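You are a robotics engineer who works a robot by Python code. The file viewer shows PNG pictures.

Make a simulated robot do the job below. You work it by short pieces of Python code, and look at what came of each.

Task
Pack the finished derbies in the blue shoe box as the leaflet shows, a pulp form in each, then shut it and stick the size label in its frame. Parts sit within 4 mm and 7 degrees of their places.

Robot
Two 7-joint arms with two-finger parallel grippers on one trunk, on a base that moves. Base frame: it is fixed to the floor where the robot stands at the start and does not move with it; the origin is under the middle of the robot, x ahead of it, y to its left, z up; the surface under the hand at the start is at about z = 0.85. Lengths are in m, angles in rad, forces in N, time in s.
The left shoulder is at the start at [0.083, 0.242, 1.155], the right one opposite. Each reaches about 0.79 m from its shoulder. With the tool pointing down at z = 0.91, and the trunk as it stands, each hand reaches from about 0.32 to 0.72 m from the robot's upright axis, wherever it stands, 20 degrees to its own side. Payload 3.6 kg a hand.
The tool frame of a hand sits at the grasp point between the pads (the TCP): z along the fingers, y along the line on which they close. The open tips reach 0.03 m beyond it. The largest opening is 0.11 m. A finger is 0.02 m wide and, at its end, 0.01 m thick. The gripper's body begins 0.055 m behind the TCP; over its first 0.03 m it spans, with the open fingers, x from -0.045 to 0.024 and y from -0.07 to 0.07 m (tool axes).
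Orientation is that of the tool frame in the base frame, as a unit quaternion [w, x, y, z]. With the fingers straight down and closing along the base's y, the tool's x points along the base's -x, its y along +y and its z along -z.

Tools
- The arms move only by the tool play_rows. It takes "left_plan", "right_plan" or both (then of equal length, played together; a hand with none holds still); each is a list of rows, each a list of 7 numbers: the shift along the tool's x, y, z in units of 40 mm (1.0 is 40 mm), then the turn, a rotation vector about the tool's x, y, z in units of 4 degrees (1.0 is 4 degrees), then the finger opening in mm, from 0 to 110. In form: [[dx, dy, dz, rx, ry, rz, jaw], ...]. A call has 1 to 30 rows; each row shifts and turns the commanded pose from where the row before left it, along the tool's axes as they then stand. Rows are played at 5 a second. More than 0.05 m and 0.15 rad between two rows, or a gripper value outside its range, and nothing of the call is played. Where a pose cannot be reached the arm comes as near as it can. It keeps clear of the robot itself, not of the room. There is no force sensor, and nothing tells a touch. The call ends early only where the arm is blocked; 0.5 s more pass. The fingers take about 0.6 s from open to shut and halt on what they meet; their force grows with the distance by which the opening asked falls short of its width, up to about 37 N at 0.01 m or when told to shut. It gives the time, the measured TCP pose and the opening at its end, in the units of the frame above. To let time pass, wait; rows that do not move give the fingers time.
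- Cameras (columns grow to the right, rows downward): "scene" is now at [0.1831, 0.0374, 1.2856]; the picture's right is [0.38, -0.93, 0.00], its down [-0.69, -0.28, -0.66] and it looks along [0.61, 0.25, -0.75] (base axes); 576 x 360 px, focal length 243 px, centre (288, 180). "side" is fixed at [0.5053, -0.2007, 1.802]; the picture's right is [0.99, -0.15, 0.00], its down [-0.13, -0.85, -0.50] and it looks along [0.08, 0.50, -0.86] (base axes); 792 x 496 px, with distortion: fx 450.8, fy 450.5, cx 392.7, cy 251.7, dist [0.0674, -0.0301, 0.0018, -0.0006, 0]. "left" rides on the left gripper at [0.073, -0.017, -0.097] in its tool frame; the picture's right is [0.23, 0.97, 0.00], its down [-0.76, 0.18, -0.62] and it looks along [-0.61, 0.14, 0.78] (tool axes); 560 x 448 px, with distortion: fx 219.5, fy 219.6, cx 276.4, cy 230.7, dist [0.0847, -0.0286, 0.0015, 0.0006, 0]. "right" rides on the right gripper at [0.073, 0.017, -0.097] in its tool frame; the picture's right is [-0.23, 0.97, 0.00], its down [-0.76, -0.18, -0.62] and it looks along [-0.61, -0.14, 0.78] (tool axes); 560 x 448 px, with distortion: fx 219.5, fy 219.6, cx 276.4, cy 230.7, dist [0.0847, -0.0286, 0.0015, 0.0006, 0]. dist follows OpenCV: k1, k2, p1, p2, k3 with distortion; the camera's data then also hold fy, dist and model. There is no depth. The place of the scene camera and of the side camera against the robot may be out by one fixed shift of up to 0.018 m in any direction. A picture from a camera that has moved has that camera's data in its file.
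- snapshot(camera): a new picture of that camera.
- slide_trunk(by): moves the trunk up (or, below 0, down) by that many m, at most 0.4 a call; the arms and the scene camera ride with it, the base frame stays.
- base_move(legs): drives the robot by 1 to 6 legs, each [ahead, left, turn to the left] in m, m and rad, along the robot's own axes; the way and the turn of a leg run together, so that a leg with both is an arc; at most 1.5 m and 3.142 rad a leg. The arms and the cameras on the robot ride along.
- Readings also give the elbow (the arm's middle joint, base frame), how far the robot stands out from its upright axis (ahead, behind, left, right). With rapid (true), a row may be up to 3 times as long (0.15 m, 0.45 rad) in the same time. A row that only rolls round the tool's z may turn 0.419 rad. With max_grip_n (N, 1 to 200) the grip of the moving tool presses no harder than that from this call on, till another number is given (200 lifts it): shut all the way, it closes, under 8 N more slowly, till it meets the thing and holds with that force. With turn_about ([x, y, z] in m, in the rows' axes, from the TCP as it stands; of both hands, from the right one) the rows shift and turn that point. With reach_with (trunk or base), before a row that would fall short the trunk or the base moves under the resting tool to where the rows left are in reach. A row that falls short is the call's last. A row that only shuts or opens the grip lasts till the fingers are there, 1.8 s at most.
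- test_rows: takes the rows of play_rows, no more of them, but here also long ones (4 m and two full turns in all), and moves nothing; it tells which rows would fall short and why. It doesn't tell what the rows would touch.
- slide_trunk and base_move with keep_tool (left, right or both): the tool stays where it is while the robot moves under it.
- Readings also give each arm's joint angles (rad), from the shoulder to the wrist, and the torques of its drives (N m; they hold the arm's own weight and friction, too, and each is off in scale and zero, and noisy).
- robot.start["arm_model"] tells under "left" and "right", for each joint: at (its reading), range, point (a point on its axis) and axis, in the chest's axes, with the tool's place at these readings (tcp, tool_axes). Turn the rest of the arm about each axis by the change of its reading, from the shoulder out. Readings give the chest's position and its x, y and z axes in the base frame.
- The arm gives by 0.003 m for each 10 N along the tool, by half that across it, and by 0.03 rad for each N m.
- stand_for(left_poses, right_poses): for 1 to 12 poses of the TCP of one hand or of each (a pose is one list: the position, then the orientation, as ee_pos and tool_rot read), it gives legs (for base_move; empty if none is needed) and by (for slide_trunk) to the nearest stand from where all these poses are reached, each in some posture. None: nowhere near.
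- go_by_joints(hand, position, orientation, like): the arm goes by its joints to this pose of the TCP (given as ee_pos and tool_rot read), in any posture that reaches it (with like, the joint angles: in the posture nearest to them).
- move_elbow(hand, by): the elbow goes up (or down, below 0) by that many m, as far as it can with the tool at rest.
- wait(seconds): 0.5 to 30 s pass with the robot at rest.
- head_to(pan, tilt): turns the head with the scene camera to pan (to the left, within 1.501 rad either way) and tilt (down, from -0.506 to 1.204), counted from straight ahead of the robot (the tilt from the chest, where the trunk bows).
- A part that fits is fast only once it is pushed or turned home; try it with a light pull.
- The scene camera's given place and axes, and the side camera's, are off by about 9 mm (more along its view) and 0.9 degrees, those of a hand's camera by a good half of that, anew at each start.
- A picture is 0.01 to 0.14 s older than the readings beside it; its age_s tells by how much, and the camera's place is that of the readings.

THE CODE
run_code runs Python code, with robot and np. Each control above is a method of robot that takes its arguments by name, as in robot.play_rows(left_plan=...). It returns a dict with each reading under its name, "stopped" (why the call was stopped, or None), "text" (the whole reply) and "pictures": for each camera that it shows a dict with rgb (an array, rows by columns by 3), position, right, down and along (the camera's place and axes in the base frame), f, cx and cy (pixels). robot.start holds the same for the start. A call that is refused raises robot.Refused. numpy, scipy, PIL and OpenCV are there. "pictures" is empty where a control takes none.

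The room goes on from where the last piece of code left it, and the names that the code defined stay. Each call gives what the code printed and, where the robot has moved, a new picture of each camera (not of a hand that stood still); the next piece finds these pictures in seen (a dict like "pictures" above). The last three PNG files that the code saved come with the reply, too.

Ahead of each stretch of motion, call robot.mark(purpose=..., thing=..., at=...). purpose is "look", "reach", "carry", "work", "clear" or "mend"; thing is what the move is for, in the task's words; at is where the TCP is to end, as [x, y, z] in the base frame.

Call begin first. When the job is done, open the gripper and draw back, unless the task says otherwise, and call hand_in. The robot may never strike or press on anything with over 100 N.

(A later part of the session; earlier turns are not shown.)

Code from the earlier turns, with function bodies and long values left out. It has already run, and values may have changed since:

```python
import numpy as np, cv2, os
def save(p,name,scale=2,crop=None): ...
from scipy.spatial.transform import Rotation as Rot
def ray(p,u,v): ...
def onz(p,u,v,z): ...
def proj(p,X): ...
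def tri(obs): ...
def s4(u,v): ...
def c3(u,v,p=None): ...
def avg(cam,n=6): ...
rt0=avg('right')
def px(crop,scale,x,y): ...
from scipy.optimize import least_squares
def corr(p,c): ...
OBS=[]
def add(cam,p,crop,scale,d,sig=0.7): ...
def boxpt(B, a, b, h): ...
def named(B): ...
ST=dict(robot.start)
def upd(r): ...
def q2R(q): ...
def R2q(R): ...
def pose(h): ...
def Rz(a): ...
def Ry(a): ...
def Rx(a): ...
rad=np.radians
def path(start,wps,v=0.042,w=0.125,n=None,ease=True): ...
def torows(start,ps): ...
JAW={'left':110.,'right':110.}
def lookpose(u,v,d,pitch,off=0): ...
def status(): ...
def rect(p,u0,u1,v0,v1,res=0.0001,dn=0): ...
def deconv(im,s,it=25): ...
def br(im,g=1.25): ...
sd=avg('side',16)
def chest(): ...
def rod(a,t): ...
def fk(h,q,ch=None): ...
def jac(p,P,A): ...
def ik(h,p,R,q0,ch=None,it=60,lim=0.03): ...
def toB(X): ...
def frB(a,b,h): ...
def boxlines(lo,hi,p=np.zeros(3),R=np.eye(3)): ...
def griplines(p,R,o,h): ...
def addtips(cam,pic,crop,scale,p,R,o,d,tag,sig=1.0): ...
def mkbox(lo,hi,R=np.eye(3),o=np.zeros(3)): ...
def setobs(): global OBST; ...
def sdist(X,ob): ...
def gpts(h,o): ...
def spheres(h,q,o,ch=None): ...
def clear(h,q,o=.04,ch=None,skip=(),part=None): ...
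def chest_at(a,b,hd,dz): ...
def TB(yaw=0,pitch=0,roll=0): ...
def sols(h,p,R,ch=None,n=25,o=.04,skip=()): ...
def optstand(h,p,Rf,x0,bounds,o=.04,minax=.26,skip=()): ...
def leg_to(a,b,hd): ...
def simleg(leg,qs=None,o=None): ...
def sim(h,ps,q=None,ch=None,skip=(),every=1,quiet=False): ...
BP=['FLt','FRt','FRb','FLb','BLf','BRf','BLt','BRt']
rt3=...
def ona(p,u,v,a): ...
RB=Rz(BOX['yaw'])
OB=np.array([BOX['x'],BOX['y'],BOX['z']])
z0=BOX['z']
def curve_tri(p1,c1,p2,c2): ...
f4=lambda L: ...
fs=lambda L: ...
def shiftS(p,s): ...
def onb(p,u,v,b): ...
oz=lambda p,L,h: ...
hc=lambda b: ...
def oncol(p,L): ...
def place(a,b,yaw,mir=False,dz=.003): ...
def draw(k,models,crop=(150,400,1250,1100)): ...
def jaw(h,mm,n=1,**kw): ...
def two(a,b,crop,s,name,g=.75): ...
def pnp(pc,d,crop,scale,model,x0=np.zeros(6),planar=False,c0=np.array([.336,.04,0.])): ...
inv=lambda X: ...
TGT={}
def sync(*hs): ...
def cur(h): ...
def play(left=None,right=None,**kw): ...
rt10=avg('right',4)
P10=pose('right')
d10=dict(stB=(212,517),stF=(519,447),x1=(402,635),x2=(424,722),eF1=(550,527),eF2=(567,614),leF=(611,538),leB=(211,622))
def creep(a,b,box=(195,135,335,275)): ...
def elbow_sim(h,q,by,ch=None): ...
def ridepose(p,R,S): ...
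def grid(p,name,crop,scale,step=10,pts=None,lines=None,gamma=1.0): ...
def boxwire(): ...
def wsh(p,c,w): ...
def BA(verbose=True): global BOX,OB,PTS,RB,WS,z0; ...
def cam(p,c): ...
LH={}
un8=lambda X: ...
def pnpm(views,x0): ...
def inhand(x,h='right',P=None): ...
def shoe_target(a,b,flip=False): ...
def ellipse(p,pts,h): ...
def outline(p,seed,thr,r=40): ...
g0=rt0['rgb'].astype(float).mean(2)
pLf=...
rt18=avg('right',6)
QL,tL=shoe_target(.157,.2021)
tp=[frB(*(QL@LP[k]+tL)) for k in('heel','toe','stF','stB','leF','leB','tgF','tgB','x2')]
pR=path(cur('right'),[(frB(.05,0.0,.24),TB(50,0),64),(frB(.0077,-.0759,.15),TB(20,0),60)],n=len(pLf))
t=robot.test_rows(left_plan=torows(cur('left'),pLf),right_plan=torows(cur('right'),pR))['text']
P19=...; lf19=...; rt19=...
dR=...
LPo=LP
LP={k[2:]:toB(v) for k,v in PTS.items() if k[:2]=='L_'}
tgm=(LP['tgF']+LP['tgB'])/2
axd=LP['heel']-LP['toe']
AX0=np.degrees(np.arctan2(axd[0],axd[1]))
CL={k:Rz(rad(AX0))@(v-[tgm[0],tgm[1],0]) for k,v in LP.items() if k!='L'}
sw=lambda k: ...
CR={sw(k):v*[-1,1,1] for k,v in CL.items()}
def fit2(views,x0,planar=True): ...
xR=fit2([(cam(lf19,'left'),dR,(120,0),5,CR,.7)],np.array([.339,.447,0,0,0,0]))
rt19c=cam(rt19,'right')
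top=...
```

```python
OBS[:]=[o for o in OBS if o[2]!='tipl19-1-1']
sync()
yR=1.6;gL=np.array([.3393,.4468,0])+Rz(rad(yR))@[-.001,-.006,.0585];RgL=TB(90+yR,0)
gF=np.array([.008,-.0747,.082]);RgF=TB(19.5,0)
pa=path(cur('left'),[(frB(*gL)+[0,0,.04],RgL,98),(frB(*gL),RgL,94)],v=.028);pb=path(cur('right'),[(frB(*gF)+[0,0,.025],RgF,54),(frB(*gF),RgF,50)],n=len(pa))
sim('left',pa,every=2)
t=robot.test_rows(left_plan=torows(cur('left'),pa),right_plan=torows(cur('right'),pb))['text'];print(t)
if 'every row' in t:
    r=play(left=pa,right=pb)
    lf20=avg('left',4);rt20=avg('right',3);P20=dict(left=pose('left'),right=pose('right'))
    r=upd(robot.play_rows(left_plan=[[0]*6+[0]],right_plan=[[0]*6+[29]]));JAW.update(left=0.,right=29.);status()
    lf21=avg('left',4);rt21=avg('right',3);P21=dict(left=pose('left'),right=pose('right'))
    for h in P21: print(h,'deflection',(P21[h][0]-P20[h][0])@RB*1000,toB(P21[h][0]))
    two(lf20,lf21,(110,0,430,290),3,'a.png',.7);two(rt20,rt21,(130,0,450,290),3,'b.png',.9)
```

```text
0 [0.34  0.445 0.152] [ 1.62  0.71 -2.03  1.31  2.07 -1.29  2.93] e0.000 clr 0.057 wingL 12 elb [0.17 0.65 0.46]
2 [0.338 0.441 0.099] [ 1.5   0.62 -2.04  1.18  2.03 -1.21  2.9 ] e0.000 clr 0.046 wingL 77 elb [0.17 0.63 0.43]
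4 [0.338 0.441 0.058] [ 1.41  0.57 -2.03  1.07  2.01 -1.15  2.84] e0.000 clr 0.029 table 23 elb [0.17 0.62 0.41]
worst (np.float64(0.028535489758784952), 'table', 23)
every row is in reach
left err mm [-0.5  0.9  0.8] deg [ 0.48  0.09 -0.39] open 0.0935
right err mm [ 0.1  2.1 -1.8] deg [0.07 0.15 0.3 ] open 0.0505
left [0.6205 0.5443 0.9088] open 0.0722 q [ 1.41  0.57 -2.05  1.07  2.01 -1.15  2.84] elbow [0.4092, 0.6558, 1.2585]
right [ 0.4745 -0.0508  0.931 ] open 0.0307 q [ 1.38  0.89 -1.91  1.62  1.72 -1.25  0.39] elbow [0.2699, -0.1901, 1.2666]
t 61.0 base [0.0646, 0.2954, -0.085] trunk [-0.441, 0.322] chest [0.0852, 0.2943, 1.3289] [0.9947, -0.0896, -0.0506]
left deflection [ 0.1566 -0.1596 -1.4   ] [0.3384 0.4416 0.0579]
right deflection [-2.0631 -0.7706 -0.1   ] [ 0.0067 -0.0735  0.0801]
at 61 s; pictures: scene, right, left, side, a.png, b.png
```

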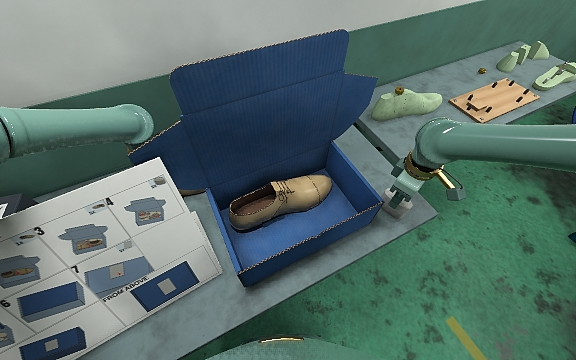

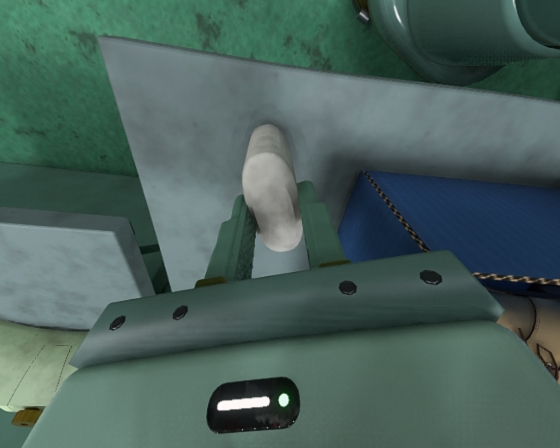

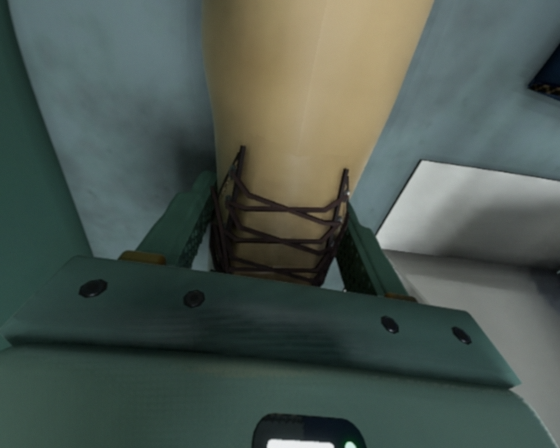

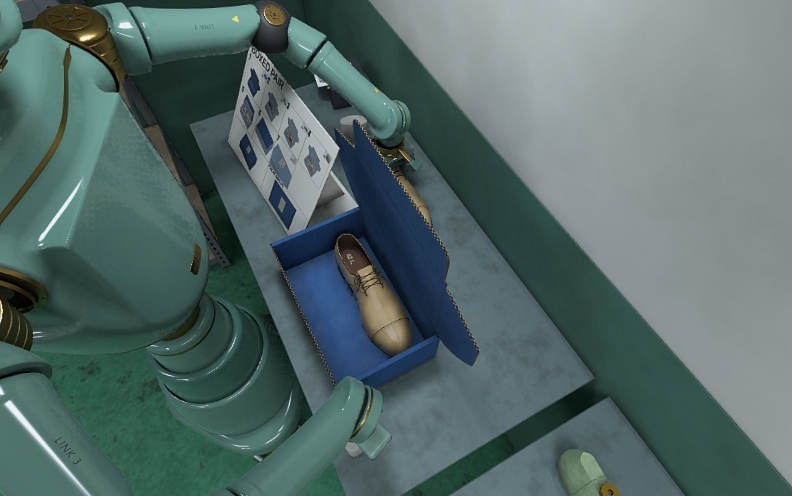

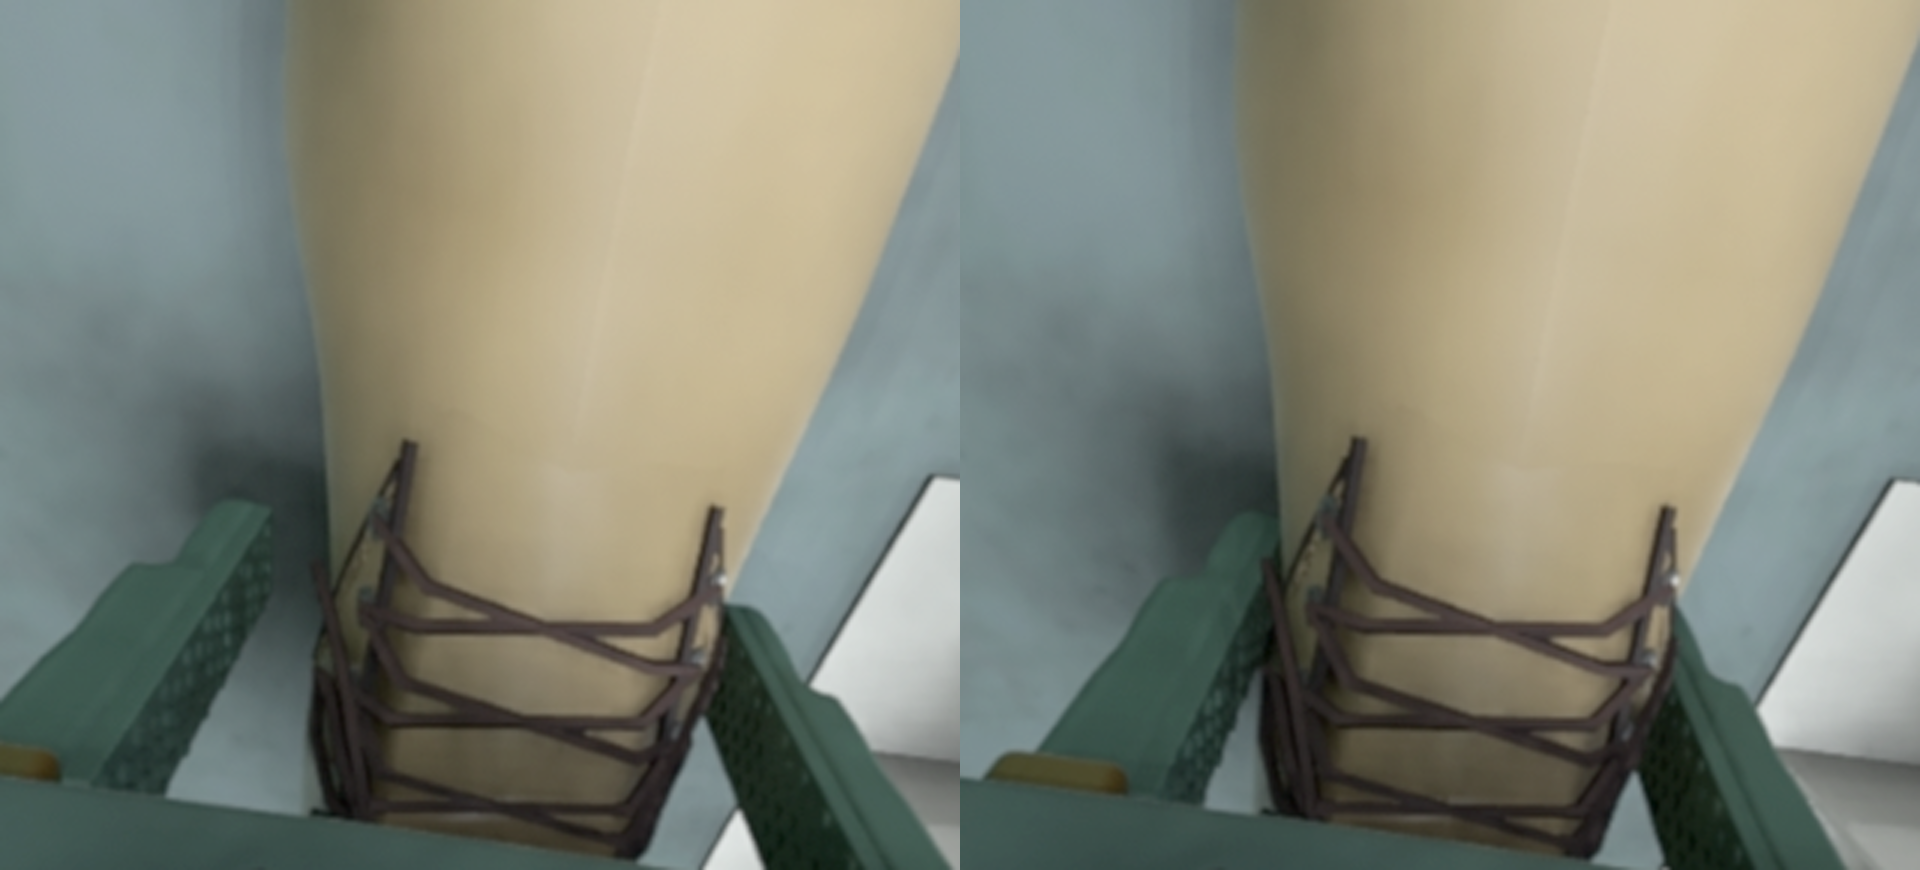

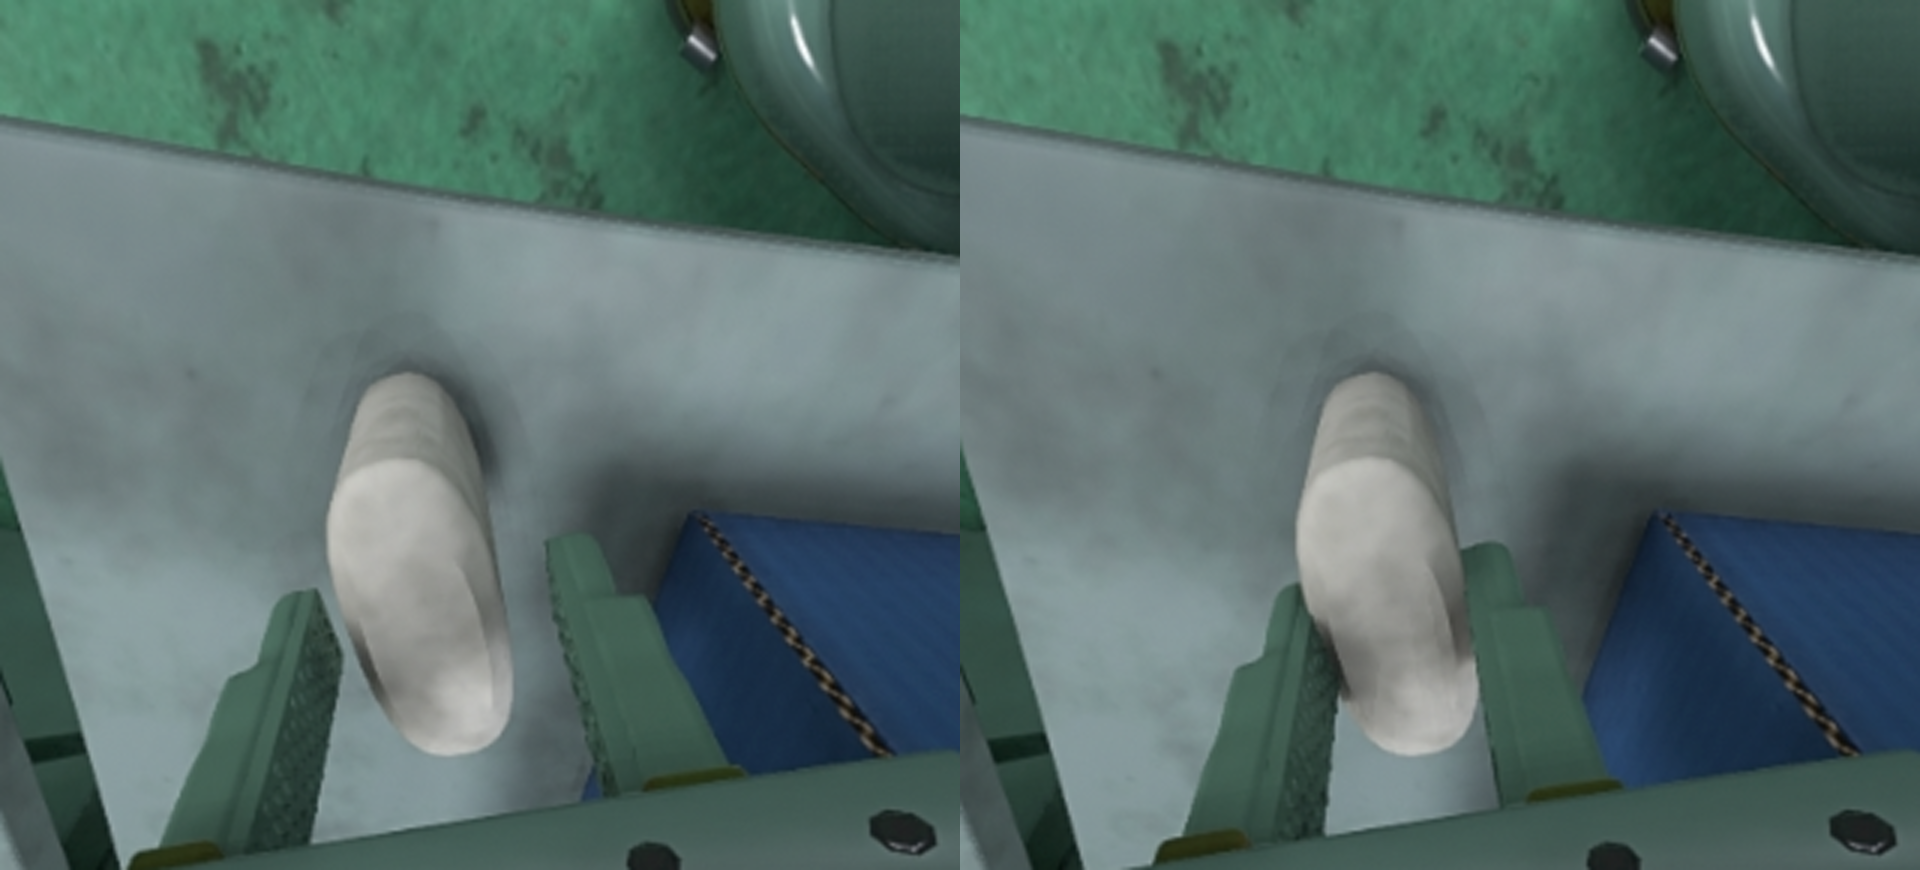

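```python
SHS=np.array([(0,-.165,.02,.024),(0,-.135,.025,.038),(0,-.10,.028,.05),(0,-.06,.035,.048),(0,-.02,.045,.042),(0,.03,.042,.04),(0,.078,.042,.042)])
def heldclear(ps,off,R0,S=SHS,skip=('table',)):
    out=[]
    for p,R,j in ps:
        Q=RB.T@R@R0.T;C=(S[:,:3]-off)@Q.T+toB(p)
        d={k:(sdist(C,ob)-S[:,3]).min() for k,ob in OBST.items() if k not in skip};k=min(d,key=d.get);out.append((round(float(d[k]),3),k))
    return out
offR=np.array([-.001,-.006,.0585]);R0R=RB.T@TB(90,0)
pgR=frB(*gL)
lift=[(pgR+[0,0,.045],RgL,0)]
car1=[(frB(.338,.445,.25),TB(88,0),0),(frB(.33,.48,.385),TB(80,-2),0),(frB(.27,.555,.43),TB(40,0),0),(frB(.17,.53,.43),TB(-5,0),0),(frB(.085,.37,.39),TB(-60,0),0),(frB(.062,.19,.27),TB(-88,-3),0),(frB(.059,.158,.19),TB(-90,-3),0)]
ps=path((*lift[0],),car1,v=.034,w=.10);print(len(ps));print(heldclear(ps,offR,R0R))
full=path(cur('left'),lift,v=.014)+ps
q=sim('left',[(a,b,72) for a,b,c in full],every=3)
print(robot.test_rows(left_plan=torows(cur('left'),full[2::2]))['text'])
```

```text
43
[(0.075, 'wB'), (0.072, 'lid'), (0.071, 'lid'), (0.069, 'lid'), (0.067, 'lid'), (0.064, 'lid'), (0.061, 'wingL'), (0.057, 'wingL'), (0.052, 'lid'), (0.037, 'lid'), (0.019, 'lid'), (0.01, 'lid'), (0.025, 'lid'), (0.039, 'wingL'), (0.044, 'wingL'), (0.05, 'wingL'), (0.058, 'wingL'), (0.069, 'wingL'), (0.081, 'wingL'), (0.089, 'wingL'), (0.095, 'wingL'), (0.1, 'wingL'), (0.093, 'wingL'), (0.086, 'wingL'), (0.075, 'wingL'), (0.064, 'wingL'), (0.057, 'wingL'), (0.048, 'lid'), (0.026, 'lid'), (0.01, 'lid'), (0.009, 'lid'), (0.022, 'lid'), (0.037, 'lid'), (0.053, 'lid'), (0.065, 'lid'), (0.074, 'lid'), (0.082, 'lid'), (0.09, 'lid'), (0.098, 'lid'), (0.089, 'wF'), (0.062, 'wF'), (0.036, 'wF'), (0.024, 'wF')]
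0 [0.338 0.441 0.064] [ 1.43  0.58 -2.05  1.09  2.01 -1.15  2.85] e0.000 clr 0.034 table 11 elb [0.17 0.62 0.41]
3 [0.338 0.441 0.098] [ 1.51  0.62 -2.05  1.19  2.03 -1.21  2.91] e0.000 clr 0.046 wingL 77 elb [0.18 0.63 0.43]
6 [0.338 0.441 0.154] [ 1.63  0.68 -2.06  1.31  2.08 -1.31  2.96] e0.000 clr 0.064 wingL 49 elb [0.18 0.65 0.47]
9 [0.338 0.445 0.256] [ 1.89  0.73 -2.11  1.42  2.27 -1.49  2.97] e0.000 clr 0.066 wingL 50 elb [0.17 0.66 0.53]
12 [0.334 0.467 0.355] [ 2.09  0.8  -2.09  1.45  2.45 -1.72  2.93] e0.000 clr 0.075 wingL 23 elb [0.15 0.69 0.57]
15 [0.318 0.503 0.406] [ 2.2   0.91 -2.05  1.52  2.55 -1.91  2.76] e0.000 clr 0.107 wingL 23 elb [0.13 0.73 0.58]
18 [0.291 0.54  0.426] [ 2.28  1.04 -2.02  1.66  2.59 -2.05  2.56] e0.000 clr 0.141 leaf 23 elb [0.11 0.76 0.58]
21 [0.258 0.558 0.43 ] [ 2.31  1.14 -1.98  1.81  2.63 -2.14  2.39] e0.000 clr 0.127 wingL 11 elb [0.09 0.79 0.57]
24 [0.216 0.554 0.43 ] [ 2.33  1.21 -1.94  1.98  2.68 -2.18  2.24] e0.000 clr 0.108 wingL 11 elb [0.08 0.8  0.56]
27 [0.177 0.536 0.43 ] [ 2.32  1.2  -1.88  2.12  2.72 -2.17  2.08] e0.000 clr 0.103 wingL 10 elb [0.08 0.8  0.56]
30 [0.152 0.507 0.427] [ 2.27  1.14 -1.8   2.19  2.72 -2.11  1.89] e0.000 clr 0.110 wingL 10 elb [0.1  0.79 0.57]
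33 [0.123 0.459 0.417] [ 2.17  0.99 -1.71  2.23  2.67 -2.01  1.72] e0.000 clr 0.104 wingL 22 elb [0.12 0.75 0.58]
36 [0.096 0.4   0.4  ] [ 2.05  0.79 -1.63  2.22  2.58 -1.92  1.57] e0.000 clr 0.097 lid 54 elb [0.15 0.68 0.58]
39 [0.075 0.323 0.37 ] [ 1.91  0.5  -1.59  2.09  2.46 -1.89  1.43] e0.000 clr 0.085 lid 48 elb [0.17 0.59 0.56]
42 [0.066 0.236 0.317] [ 1.74  0.22 -1.6   1.82  2.31 -1.91  1.25] e0.000 clr 0.088 lid 49 elb [0.17 0.5  0.51]
45 [0.06  0.173 0.238] [ 1.53  0.01 -1.62  1.54  2.11 -1.9   1.01] e0.000 clr 0.053 lid 72 elb [0.14 0.44 0.45]
47 [0.059 0.158 0.19 ] [ 1.42 -0.05 -1.65  1.42  1.98 -1.85  0.92] e0.000 clr 0.047 wF 10 elb [0.13 0.43 0.41]
worst (np.float64(0.03410314757495359), 'table', 11)
every row is in reach
at 61 s; pictures: scene, side
```

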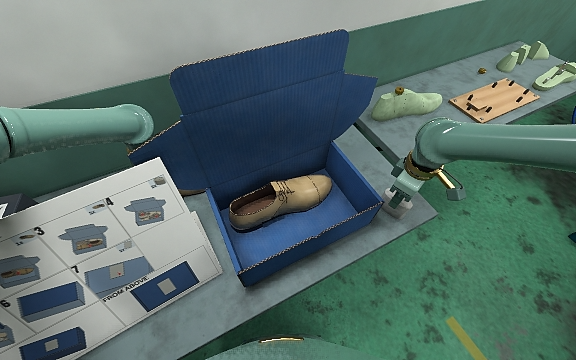

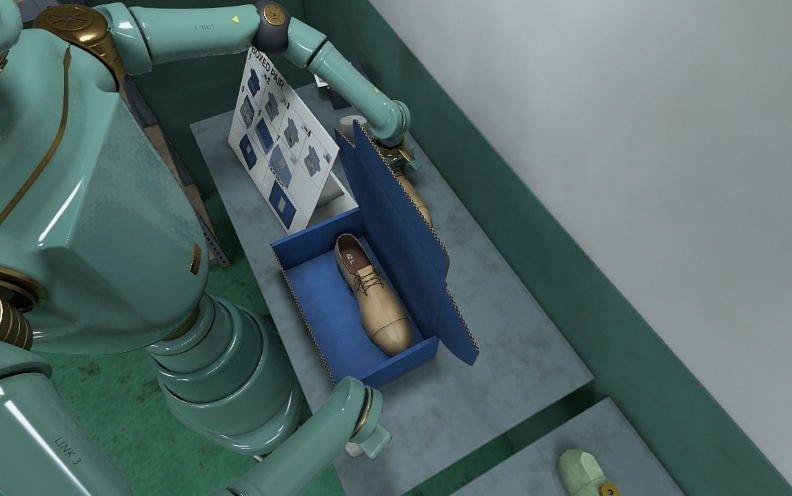

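```python
car1=[(frB(.34,.455,.24),TB(90,0),0),(frB(.335,.535,.385),TB(82,-3),0),(frB(.27,.595,.42),TB(42,0),0),(frB(.145,.55,.42),TB(-14,0),0),(frB(.065,.39,.39),TB(-64,0),0),(frB(.059,.20,.28),TB(-88,-3),0),(frB(.059,.158,.19),TB(-90,-3),0)]
ps=path((*lift[0],),car1,v=.036,w=.115);print(len(ps));print(min(heldclear(ps[:-3],offR,R0R)))
fin=path(ps[-1],[(frB(.059,.158,.062),TB(-90,-3),0)],v=.03)
full=path(cur('left'),lift,v=.014)+ps+fin
q=sim('left',[(a,b,72) for a,b,c in full],every=6);print(clear('left',q,.072,part='arm'))
t=robot.test_rows(left_plan=torows(cur('left'),full[1::2]))['text'];print(t)
if 'every row' in t:
    robot.mark(purpose='carry',thing='right derby',at=frB(.059,.158,.062).tolist())
    r=play(left=path(cur('left'),lift,v=.014))
    lf22=avg('left',4);two(lf21,lf22,(110,0,430,290),3,'a.png',.7)
```

```text
41
(0.037, 'lid')
0 [0.338 0.441 0.064] [ 1.43  0.58 -2.05  1.09  2.01 -1.15  2.85] e0.000 clr 0.034 table 11 elb [0.17 0.62 0.41]
6 [0.339 0.443 0.157] [ 1.64  0.69 -2.06  1.31  2.09 -1.32  2.97] e0.000 clr 0.065 wingL 49 elb [0.18 0.65 0.47]
12 [0.34  0.512 0.356] [ 2.13  0.91 -2.13  1.47  2.45 -1.73  2.89] e0.000 clr 0.097 wall 25 elb [0.14 0.72 0.57]
18 [0.285 0.588 0.418] [ 2.34  1.17 -2.07  1.71  2.58 -2.1   2.5 ] e0.000 clr 0.134 leaf 23 elb [0.09 0.8  0.56]
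24 [0.196 0.586 0.42 ] [ 2.41  1.34 -1.99  2.08  2.7  -2.24  2.15] e0.000 clr 0.121 wingL 11 elb [0.06 0.83 0.54]
30 [0.122 0.516 0.417] [ 2.32  1.19 -1.84  2.31  2.72 -2.07  1.74] e0.000 clr 0.127 leaf 22 elb [0.09 0.8  0.56]
36 [0.06  0.372 0.384] [ 2.04  0.65 -1.65  2.26  2.52 -1.82  1.41] e0.000 clr 0.109 lid 48 elb [0.16 0.64 0.58]
42 [0.059 0.194 0.271] [ 1.67  0.07 -1.67  1.64  2.21 -1.83  1.03] e0.000 clr 0.071 lid 72 elb [0.15 0.46 0.49]
48 [0.059 0.158 0.126] [ 1.34 -0.08 -1.76  1.32  1.86 -1.67  0.81] e0.000 clr 0.010 wF 10 elb [0.12 0.42 0.39]
51 [0.059 0.158 0.062] [ 1.21 -0.12 -1.8   1.16  1.72 -1.56  0.69] e0.000 clr 0.005 wF 0 elb [0.09 0.42 0.35]
worst (np.float64(0.004915425295560671), 'wF', 6)
(np.float64(0.05108807172186106), 'wF', 0)
every row is in reach
left err mm [-0.6  1.2 -0.2] deg [0.36 0.31 0.03] open 0.0721
at 62 s; pictures: scene, left, side, a.png
```

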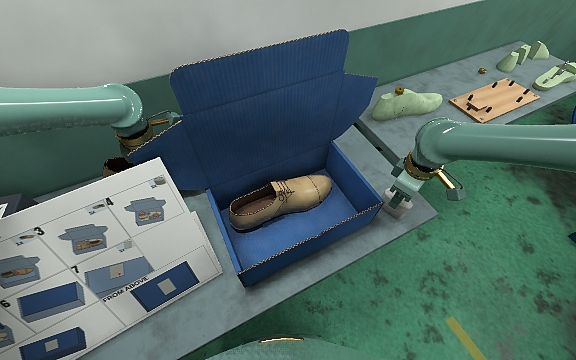

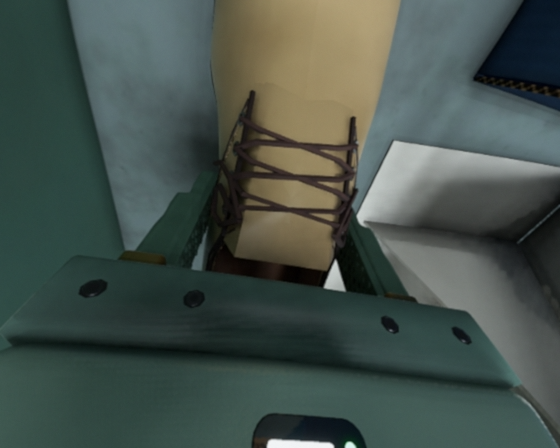

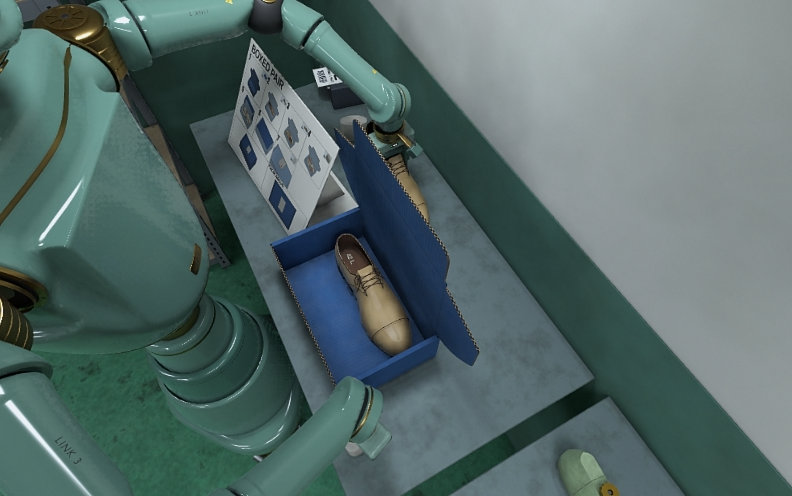

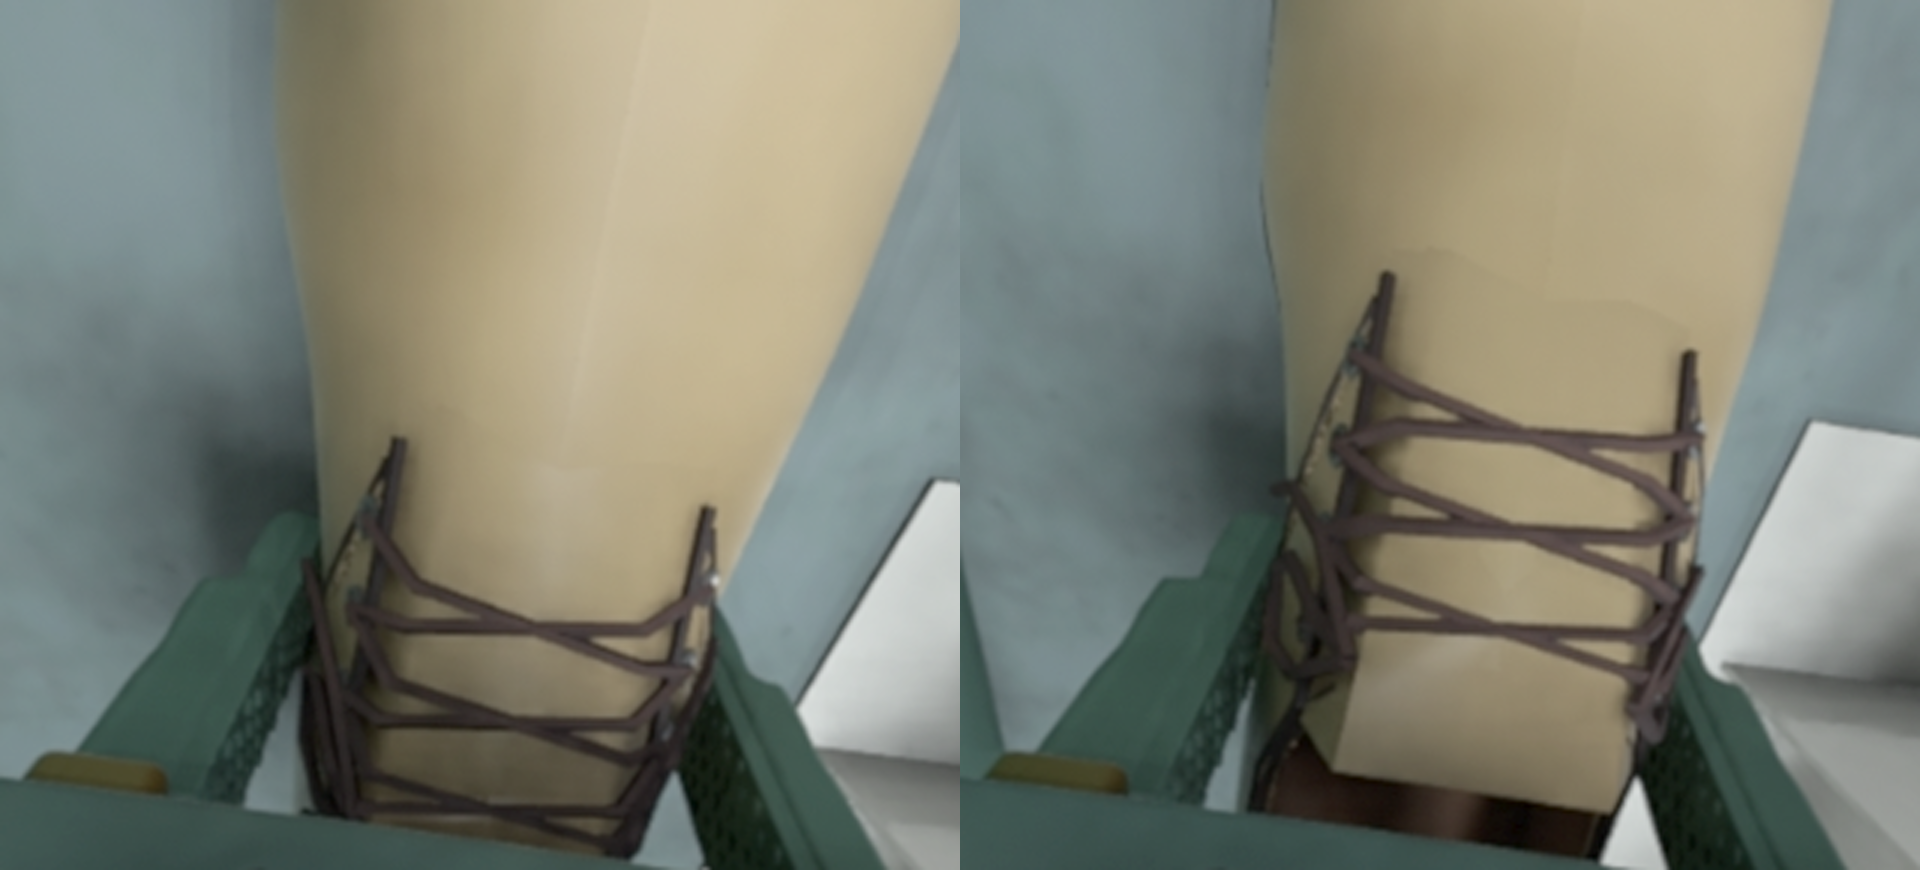

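```python
robot.mark(purpose='mend',thing='right derby',at=pgR.tolist())
r=play(left=path(cur('left'),[(pgR+[0,0,.0005],RgL,0)],v=.014))
jaw('left',88)
lf23=avg('left',4);P23=pose('left');two(lf20,lf23,(110,0,430,290),3,'a.png',.7)
```

```text
left err mm [-1.8  3.   0.9] deg [ 0.04  0.25 -0.07] open 0.0724
left open 0.0886 None
at 64 s; pictures: scene, left, side, a.png
```

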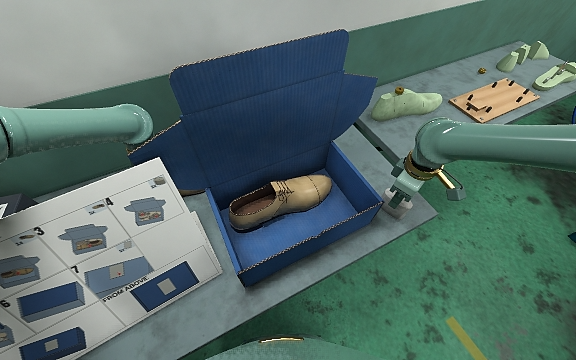

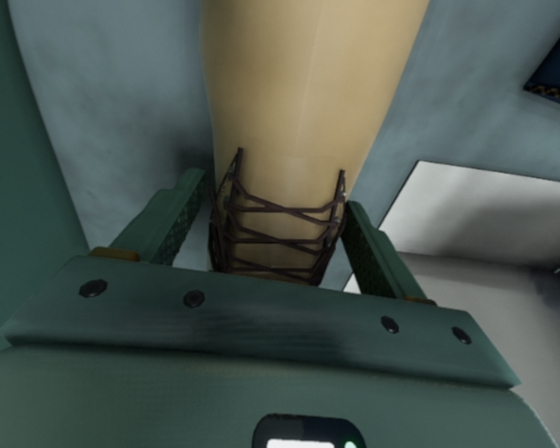

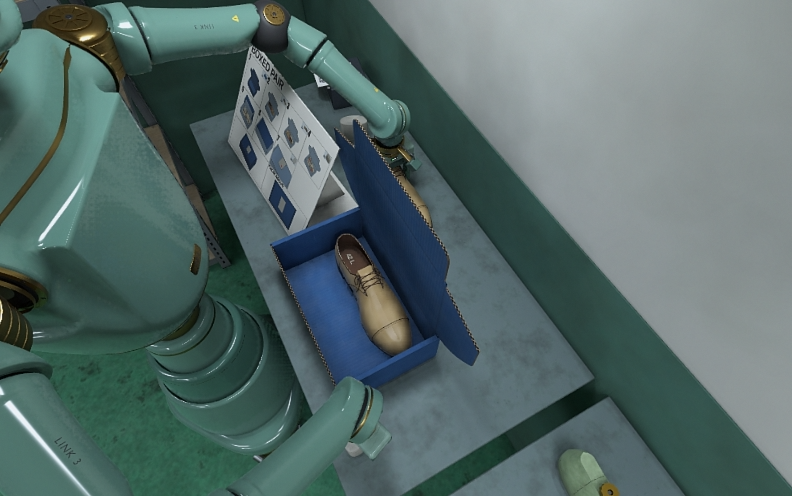

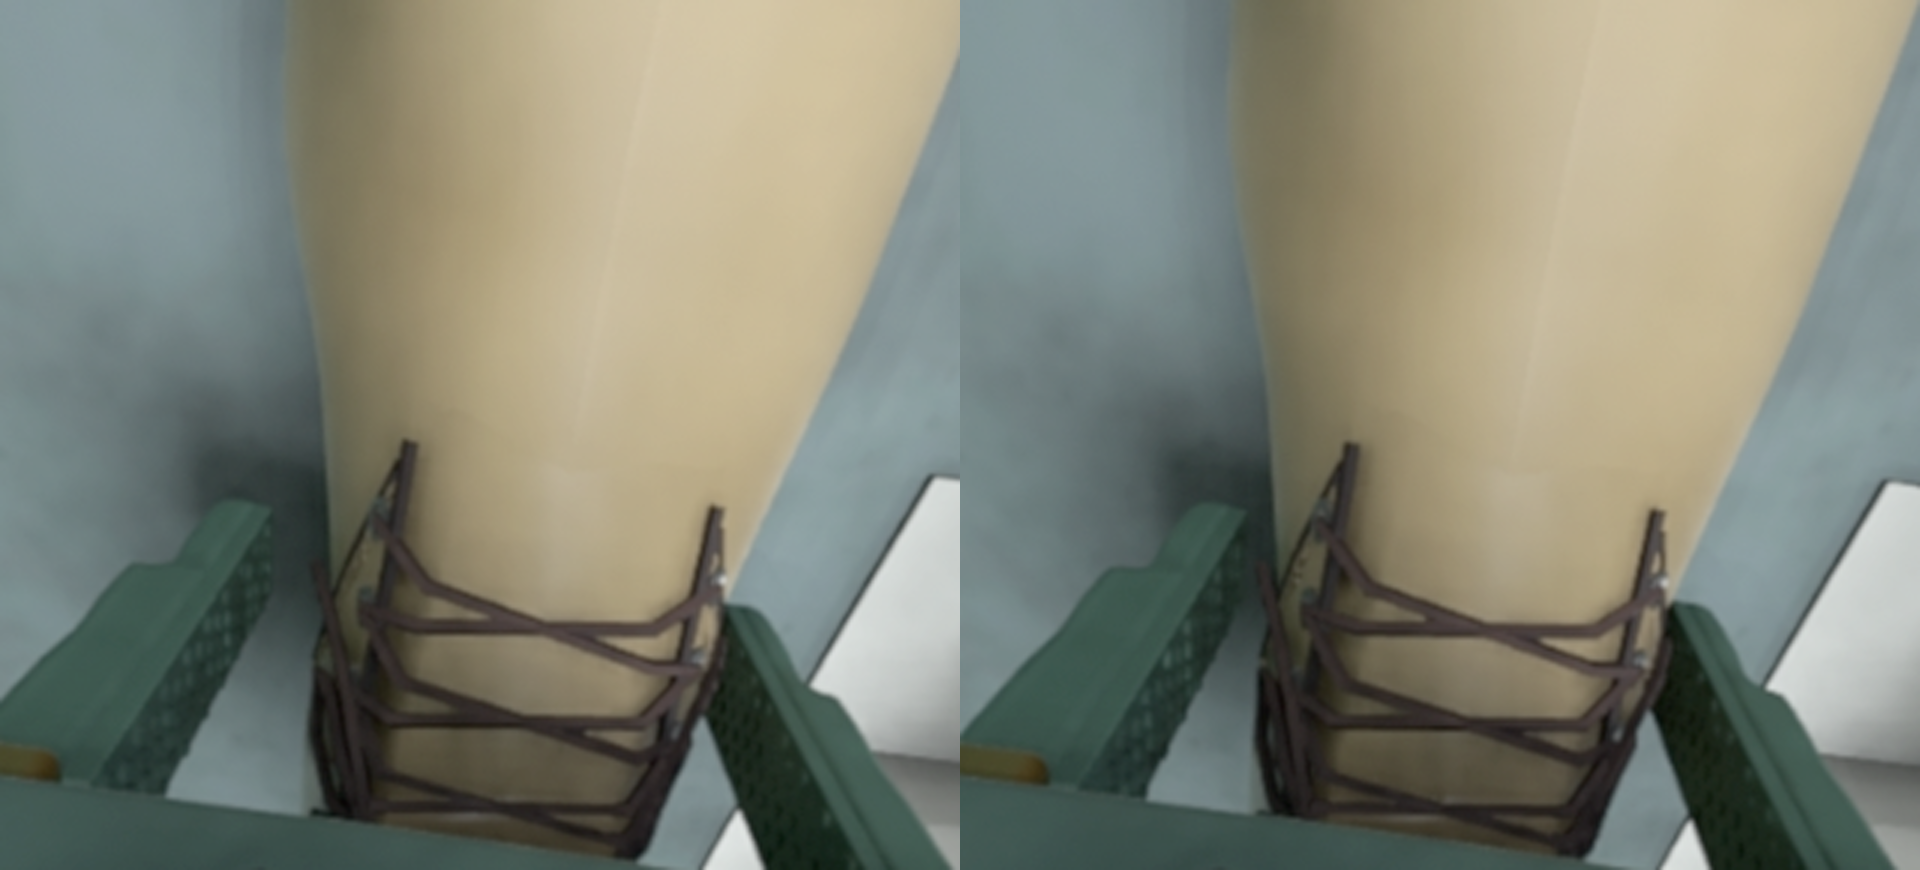

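```python
tgo=(LPo['tgF']+LPo['tgB'])/2
CH={k:Rz(rad(AX0))@(v-[tgo[0],tgo[1],0]) for k,v in LH.items()};CRH={sw(k):v*[-1,1,1] for k,v in CH.items()}
def rel(x,P):
    Rs=Rot.from_rotvec(x[3:]).as_matrix();t=(toB(P[0])-x[:3])@Rs;R=Rs.T@RB.T@P[1]
    print('TCP in shoe',t.round(4),'tool rot',np.degrees(Rot.from_matrix(R@R0R.T).as_rotvec()).round(2));return t,R
rel(fit2([(cam(rt10,'right'),d10,(130,0),3,CH,.7)],np.array([.333,.063,0,0,0,0]),False),P10)
d23=dict(stB=(393,443),stF=(697,510),x1=(527,631),x2=(505,722),eB1=(361,524),eB2=(345,612),leB=(301,562))
x23=fit2([(cam(lf23,'left'),d23,(110,0),3,CRH,.7)],np.array([.339,.447,0,0,0,0]),False);t23,R23=rel(x23,P23)
x23=fit2([(cam(lf23,'left'),d23,(110,0),3,CRH,.7)],np.array([.339,.447,0,0,0,0]));t23,R23=rel(x23,P23)
dl=np.array([-.001,.002,.058])-t23;print('move',dl)
pgR=TGT['left'][0]+RB@Rz(rad(yR))@dl;RgL=TB(90+yR,6)
ps=path(cur('left'),[(pgR,RgL,84)],v=.01,w=.06);q=sim('left',ps)
t=robot.test_rows(left_plan=torows(cur('left'),ps+[(pgR+[0,0,.04],RgL,84)]))['text'];print(t)
if 'every row' in t and np.linalg.norm(dl)<.016:
    r=play(left=ps);jaw('left',0);lf24=avg('left',4);P24=pose('left')
    r=play(left=path(cur('left'),[(pgR+[0,0,.035],RgL,0)],v=.012))
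    lf25=avg('left',4);two(lf24,lf25,(110,0,430,290),3,'a.png',.7)
```

```text
pos [0.3333 0.0633 0.0002] rot [-0.05 -0.27 -0.79] rms 0.07
TCP in shoe [-0.0007  0.0013  0.0582] tool rot [7.94 0.32 0.29]
pos [ 0.343   0.4492 -0.0008] rot [ 0.06 -0.52  1.98] rms 1.77
TCP in shoe [-0.0048 -0.008   0.0597] tool rot [ 0.08  0.75 -0.45]
pos [ 0.3421  0.4487 -0.    ] rot [0.  0.  2.2] rms 1.83
TCP in shoe [-0.0045 -0.0075  0.0588] tool rot [ 0.12  0.22 -0.67]
move [ 0.0035  0.0095 -0.0008]
0 [0.339 0.443 0.059] [ 1.42  0.56 -2.07  1.07  2.02 -1.16  2.85] e0.000 clr 0.029 table 23 elb [0.17 0.61 0.41]
1 [0.341 0.448 0.058] [ 1.43  0.53 -2.09  1.04  2.03 -1.2   2.87] e0.000 clr 0.028 table 23 elb [0.17 0.6  0.41]
2 [0.342 0.45  0.058] [ 1.43  0.52 -2.09  1.02  2.03 -1.22  2.88] e0.000 clr 0.028 table 23 elb [0.17 0.6  0.41]
worst (np.float64(0.027857826273060996), 'table', 23)
every row is in reach
left err mm [-0.7  0.9  0.3] deg [ 0.05  0.25 -0.19] open 0.0835
left open 0.0708 None
left err mm [ 0.1 -0.3 -0.3] deg [ 0.34  0.46 -0.09] open 0.0696
at 67 s; pictures: scene, left, side, a.png
```

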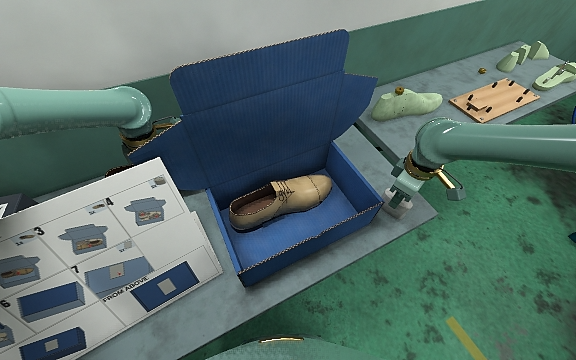

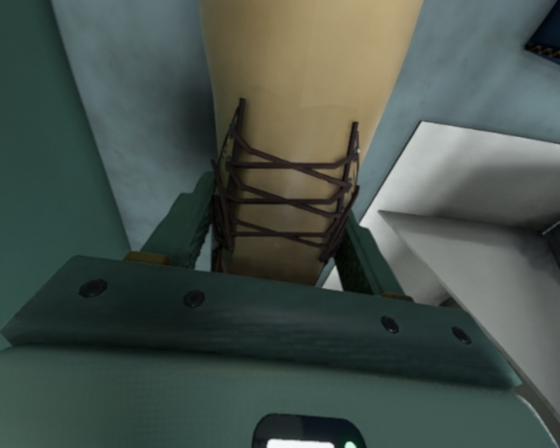

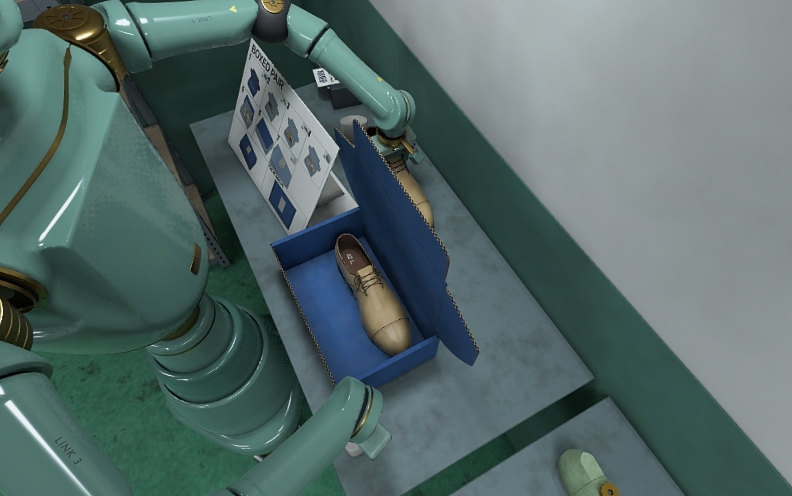

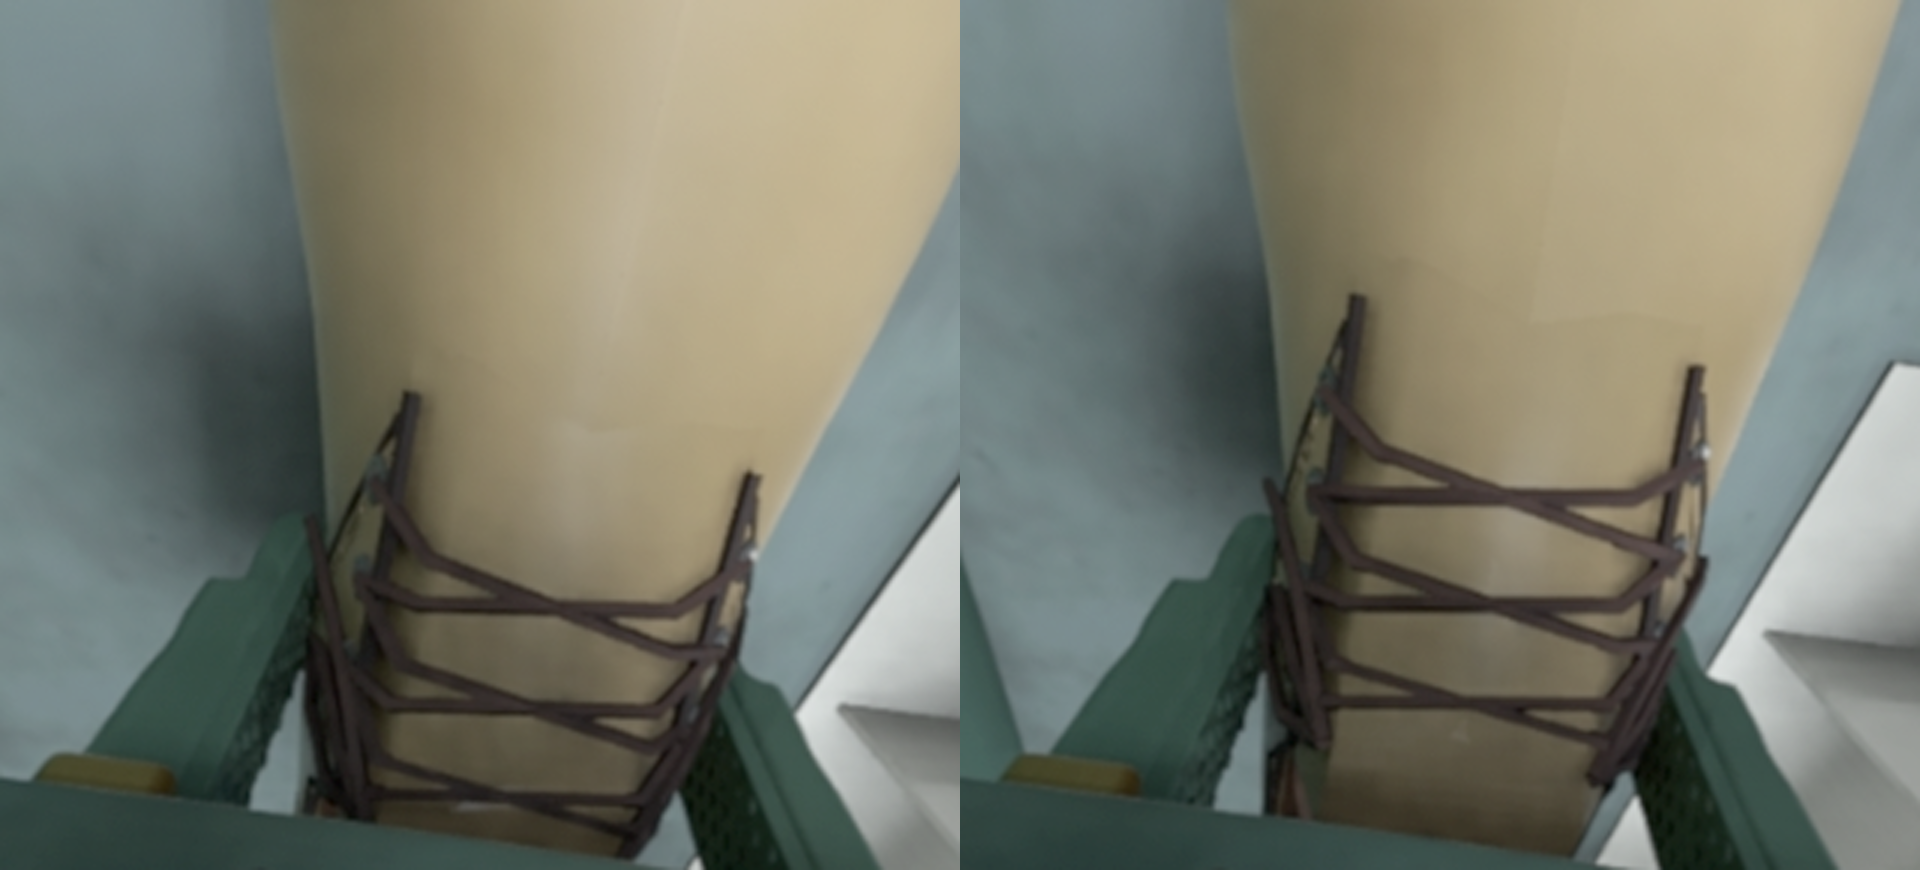

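```python
r=play(left=path(cur('left'),[(pgR+[0,0,.0005],RgL,0)],v=.012))
jaw('left',96)
pg2=pgR+RB@Rz(rad(yR))@np.array([-.002,-.034,-.001]);RgL=TB(90+yR,0)
ps=path(cur('left'),[(pg2,RgL,96)],v=.016,w=.06);q=sim('left',ps)
r=play(left=ps);lf26=avg('left',4);P26=pose('left')
jaw('left',0);lf27=avg('left',4);P27=pose('left');pgR=pg2
r=play(left=path(cur('left'),[(pgR+[0,0,.035],RgL,0)],v=.012))
lf28=avg('left',4);two(lf27,lf28,(110,0,430,290),3,'a.png',.7);two(lf26,lf27,(110,0,430,290),3,'b.png',.7)
```

```text
left err mm [0.2 3.1 1.8] deg [-0.33  0.1  -0.19] open 0.0693
left open 0.0967 None
0 [0.342 0.445 0.058] [ 1.41  0.52 -2.06  1.01  2.02 -1.23  2.87] e0.000 clr 0.028 wingL 75 elb [0.17 0.6  0.41]
1 [0.341 0.433 0.058] [ 1.4   0.51 -2.04  1.    2.03 -1.21  2.86] e0.000 clr 0.024 wingL 75 elb [0.17 0.6  0.4 ]
2 [0.341 0.422 0.057] [ 1.4   0.5  -2.03  0.99  2.03 -1.18  2.84] e0.000 clr 0.021 wingL 75 elb [0.17 0.59 0.4 ]
3 [0.341 0.416 0.057] [ 1.39  0.49 -2.02  0.98  2.03 -1.17  2.83] e0.000 clr 0.019 wingL 75 elb [0.17 0.59 0.4 ]
worst (np.float64(0.019465338723944008), 'wingL', 75)
left err mm [-0.7  1.5  0. ] deg [ 0.04  0.25 -0.07] open 0.0967
left open 0.0792 None
left err mm [ 0.5  1.4 -1. ] deg [0.01 0.41 0.03] open 0.0791
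at 73 s; pictures: scene, left, side, a.png, b.png
```

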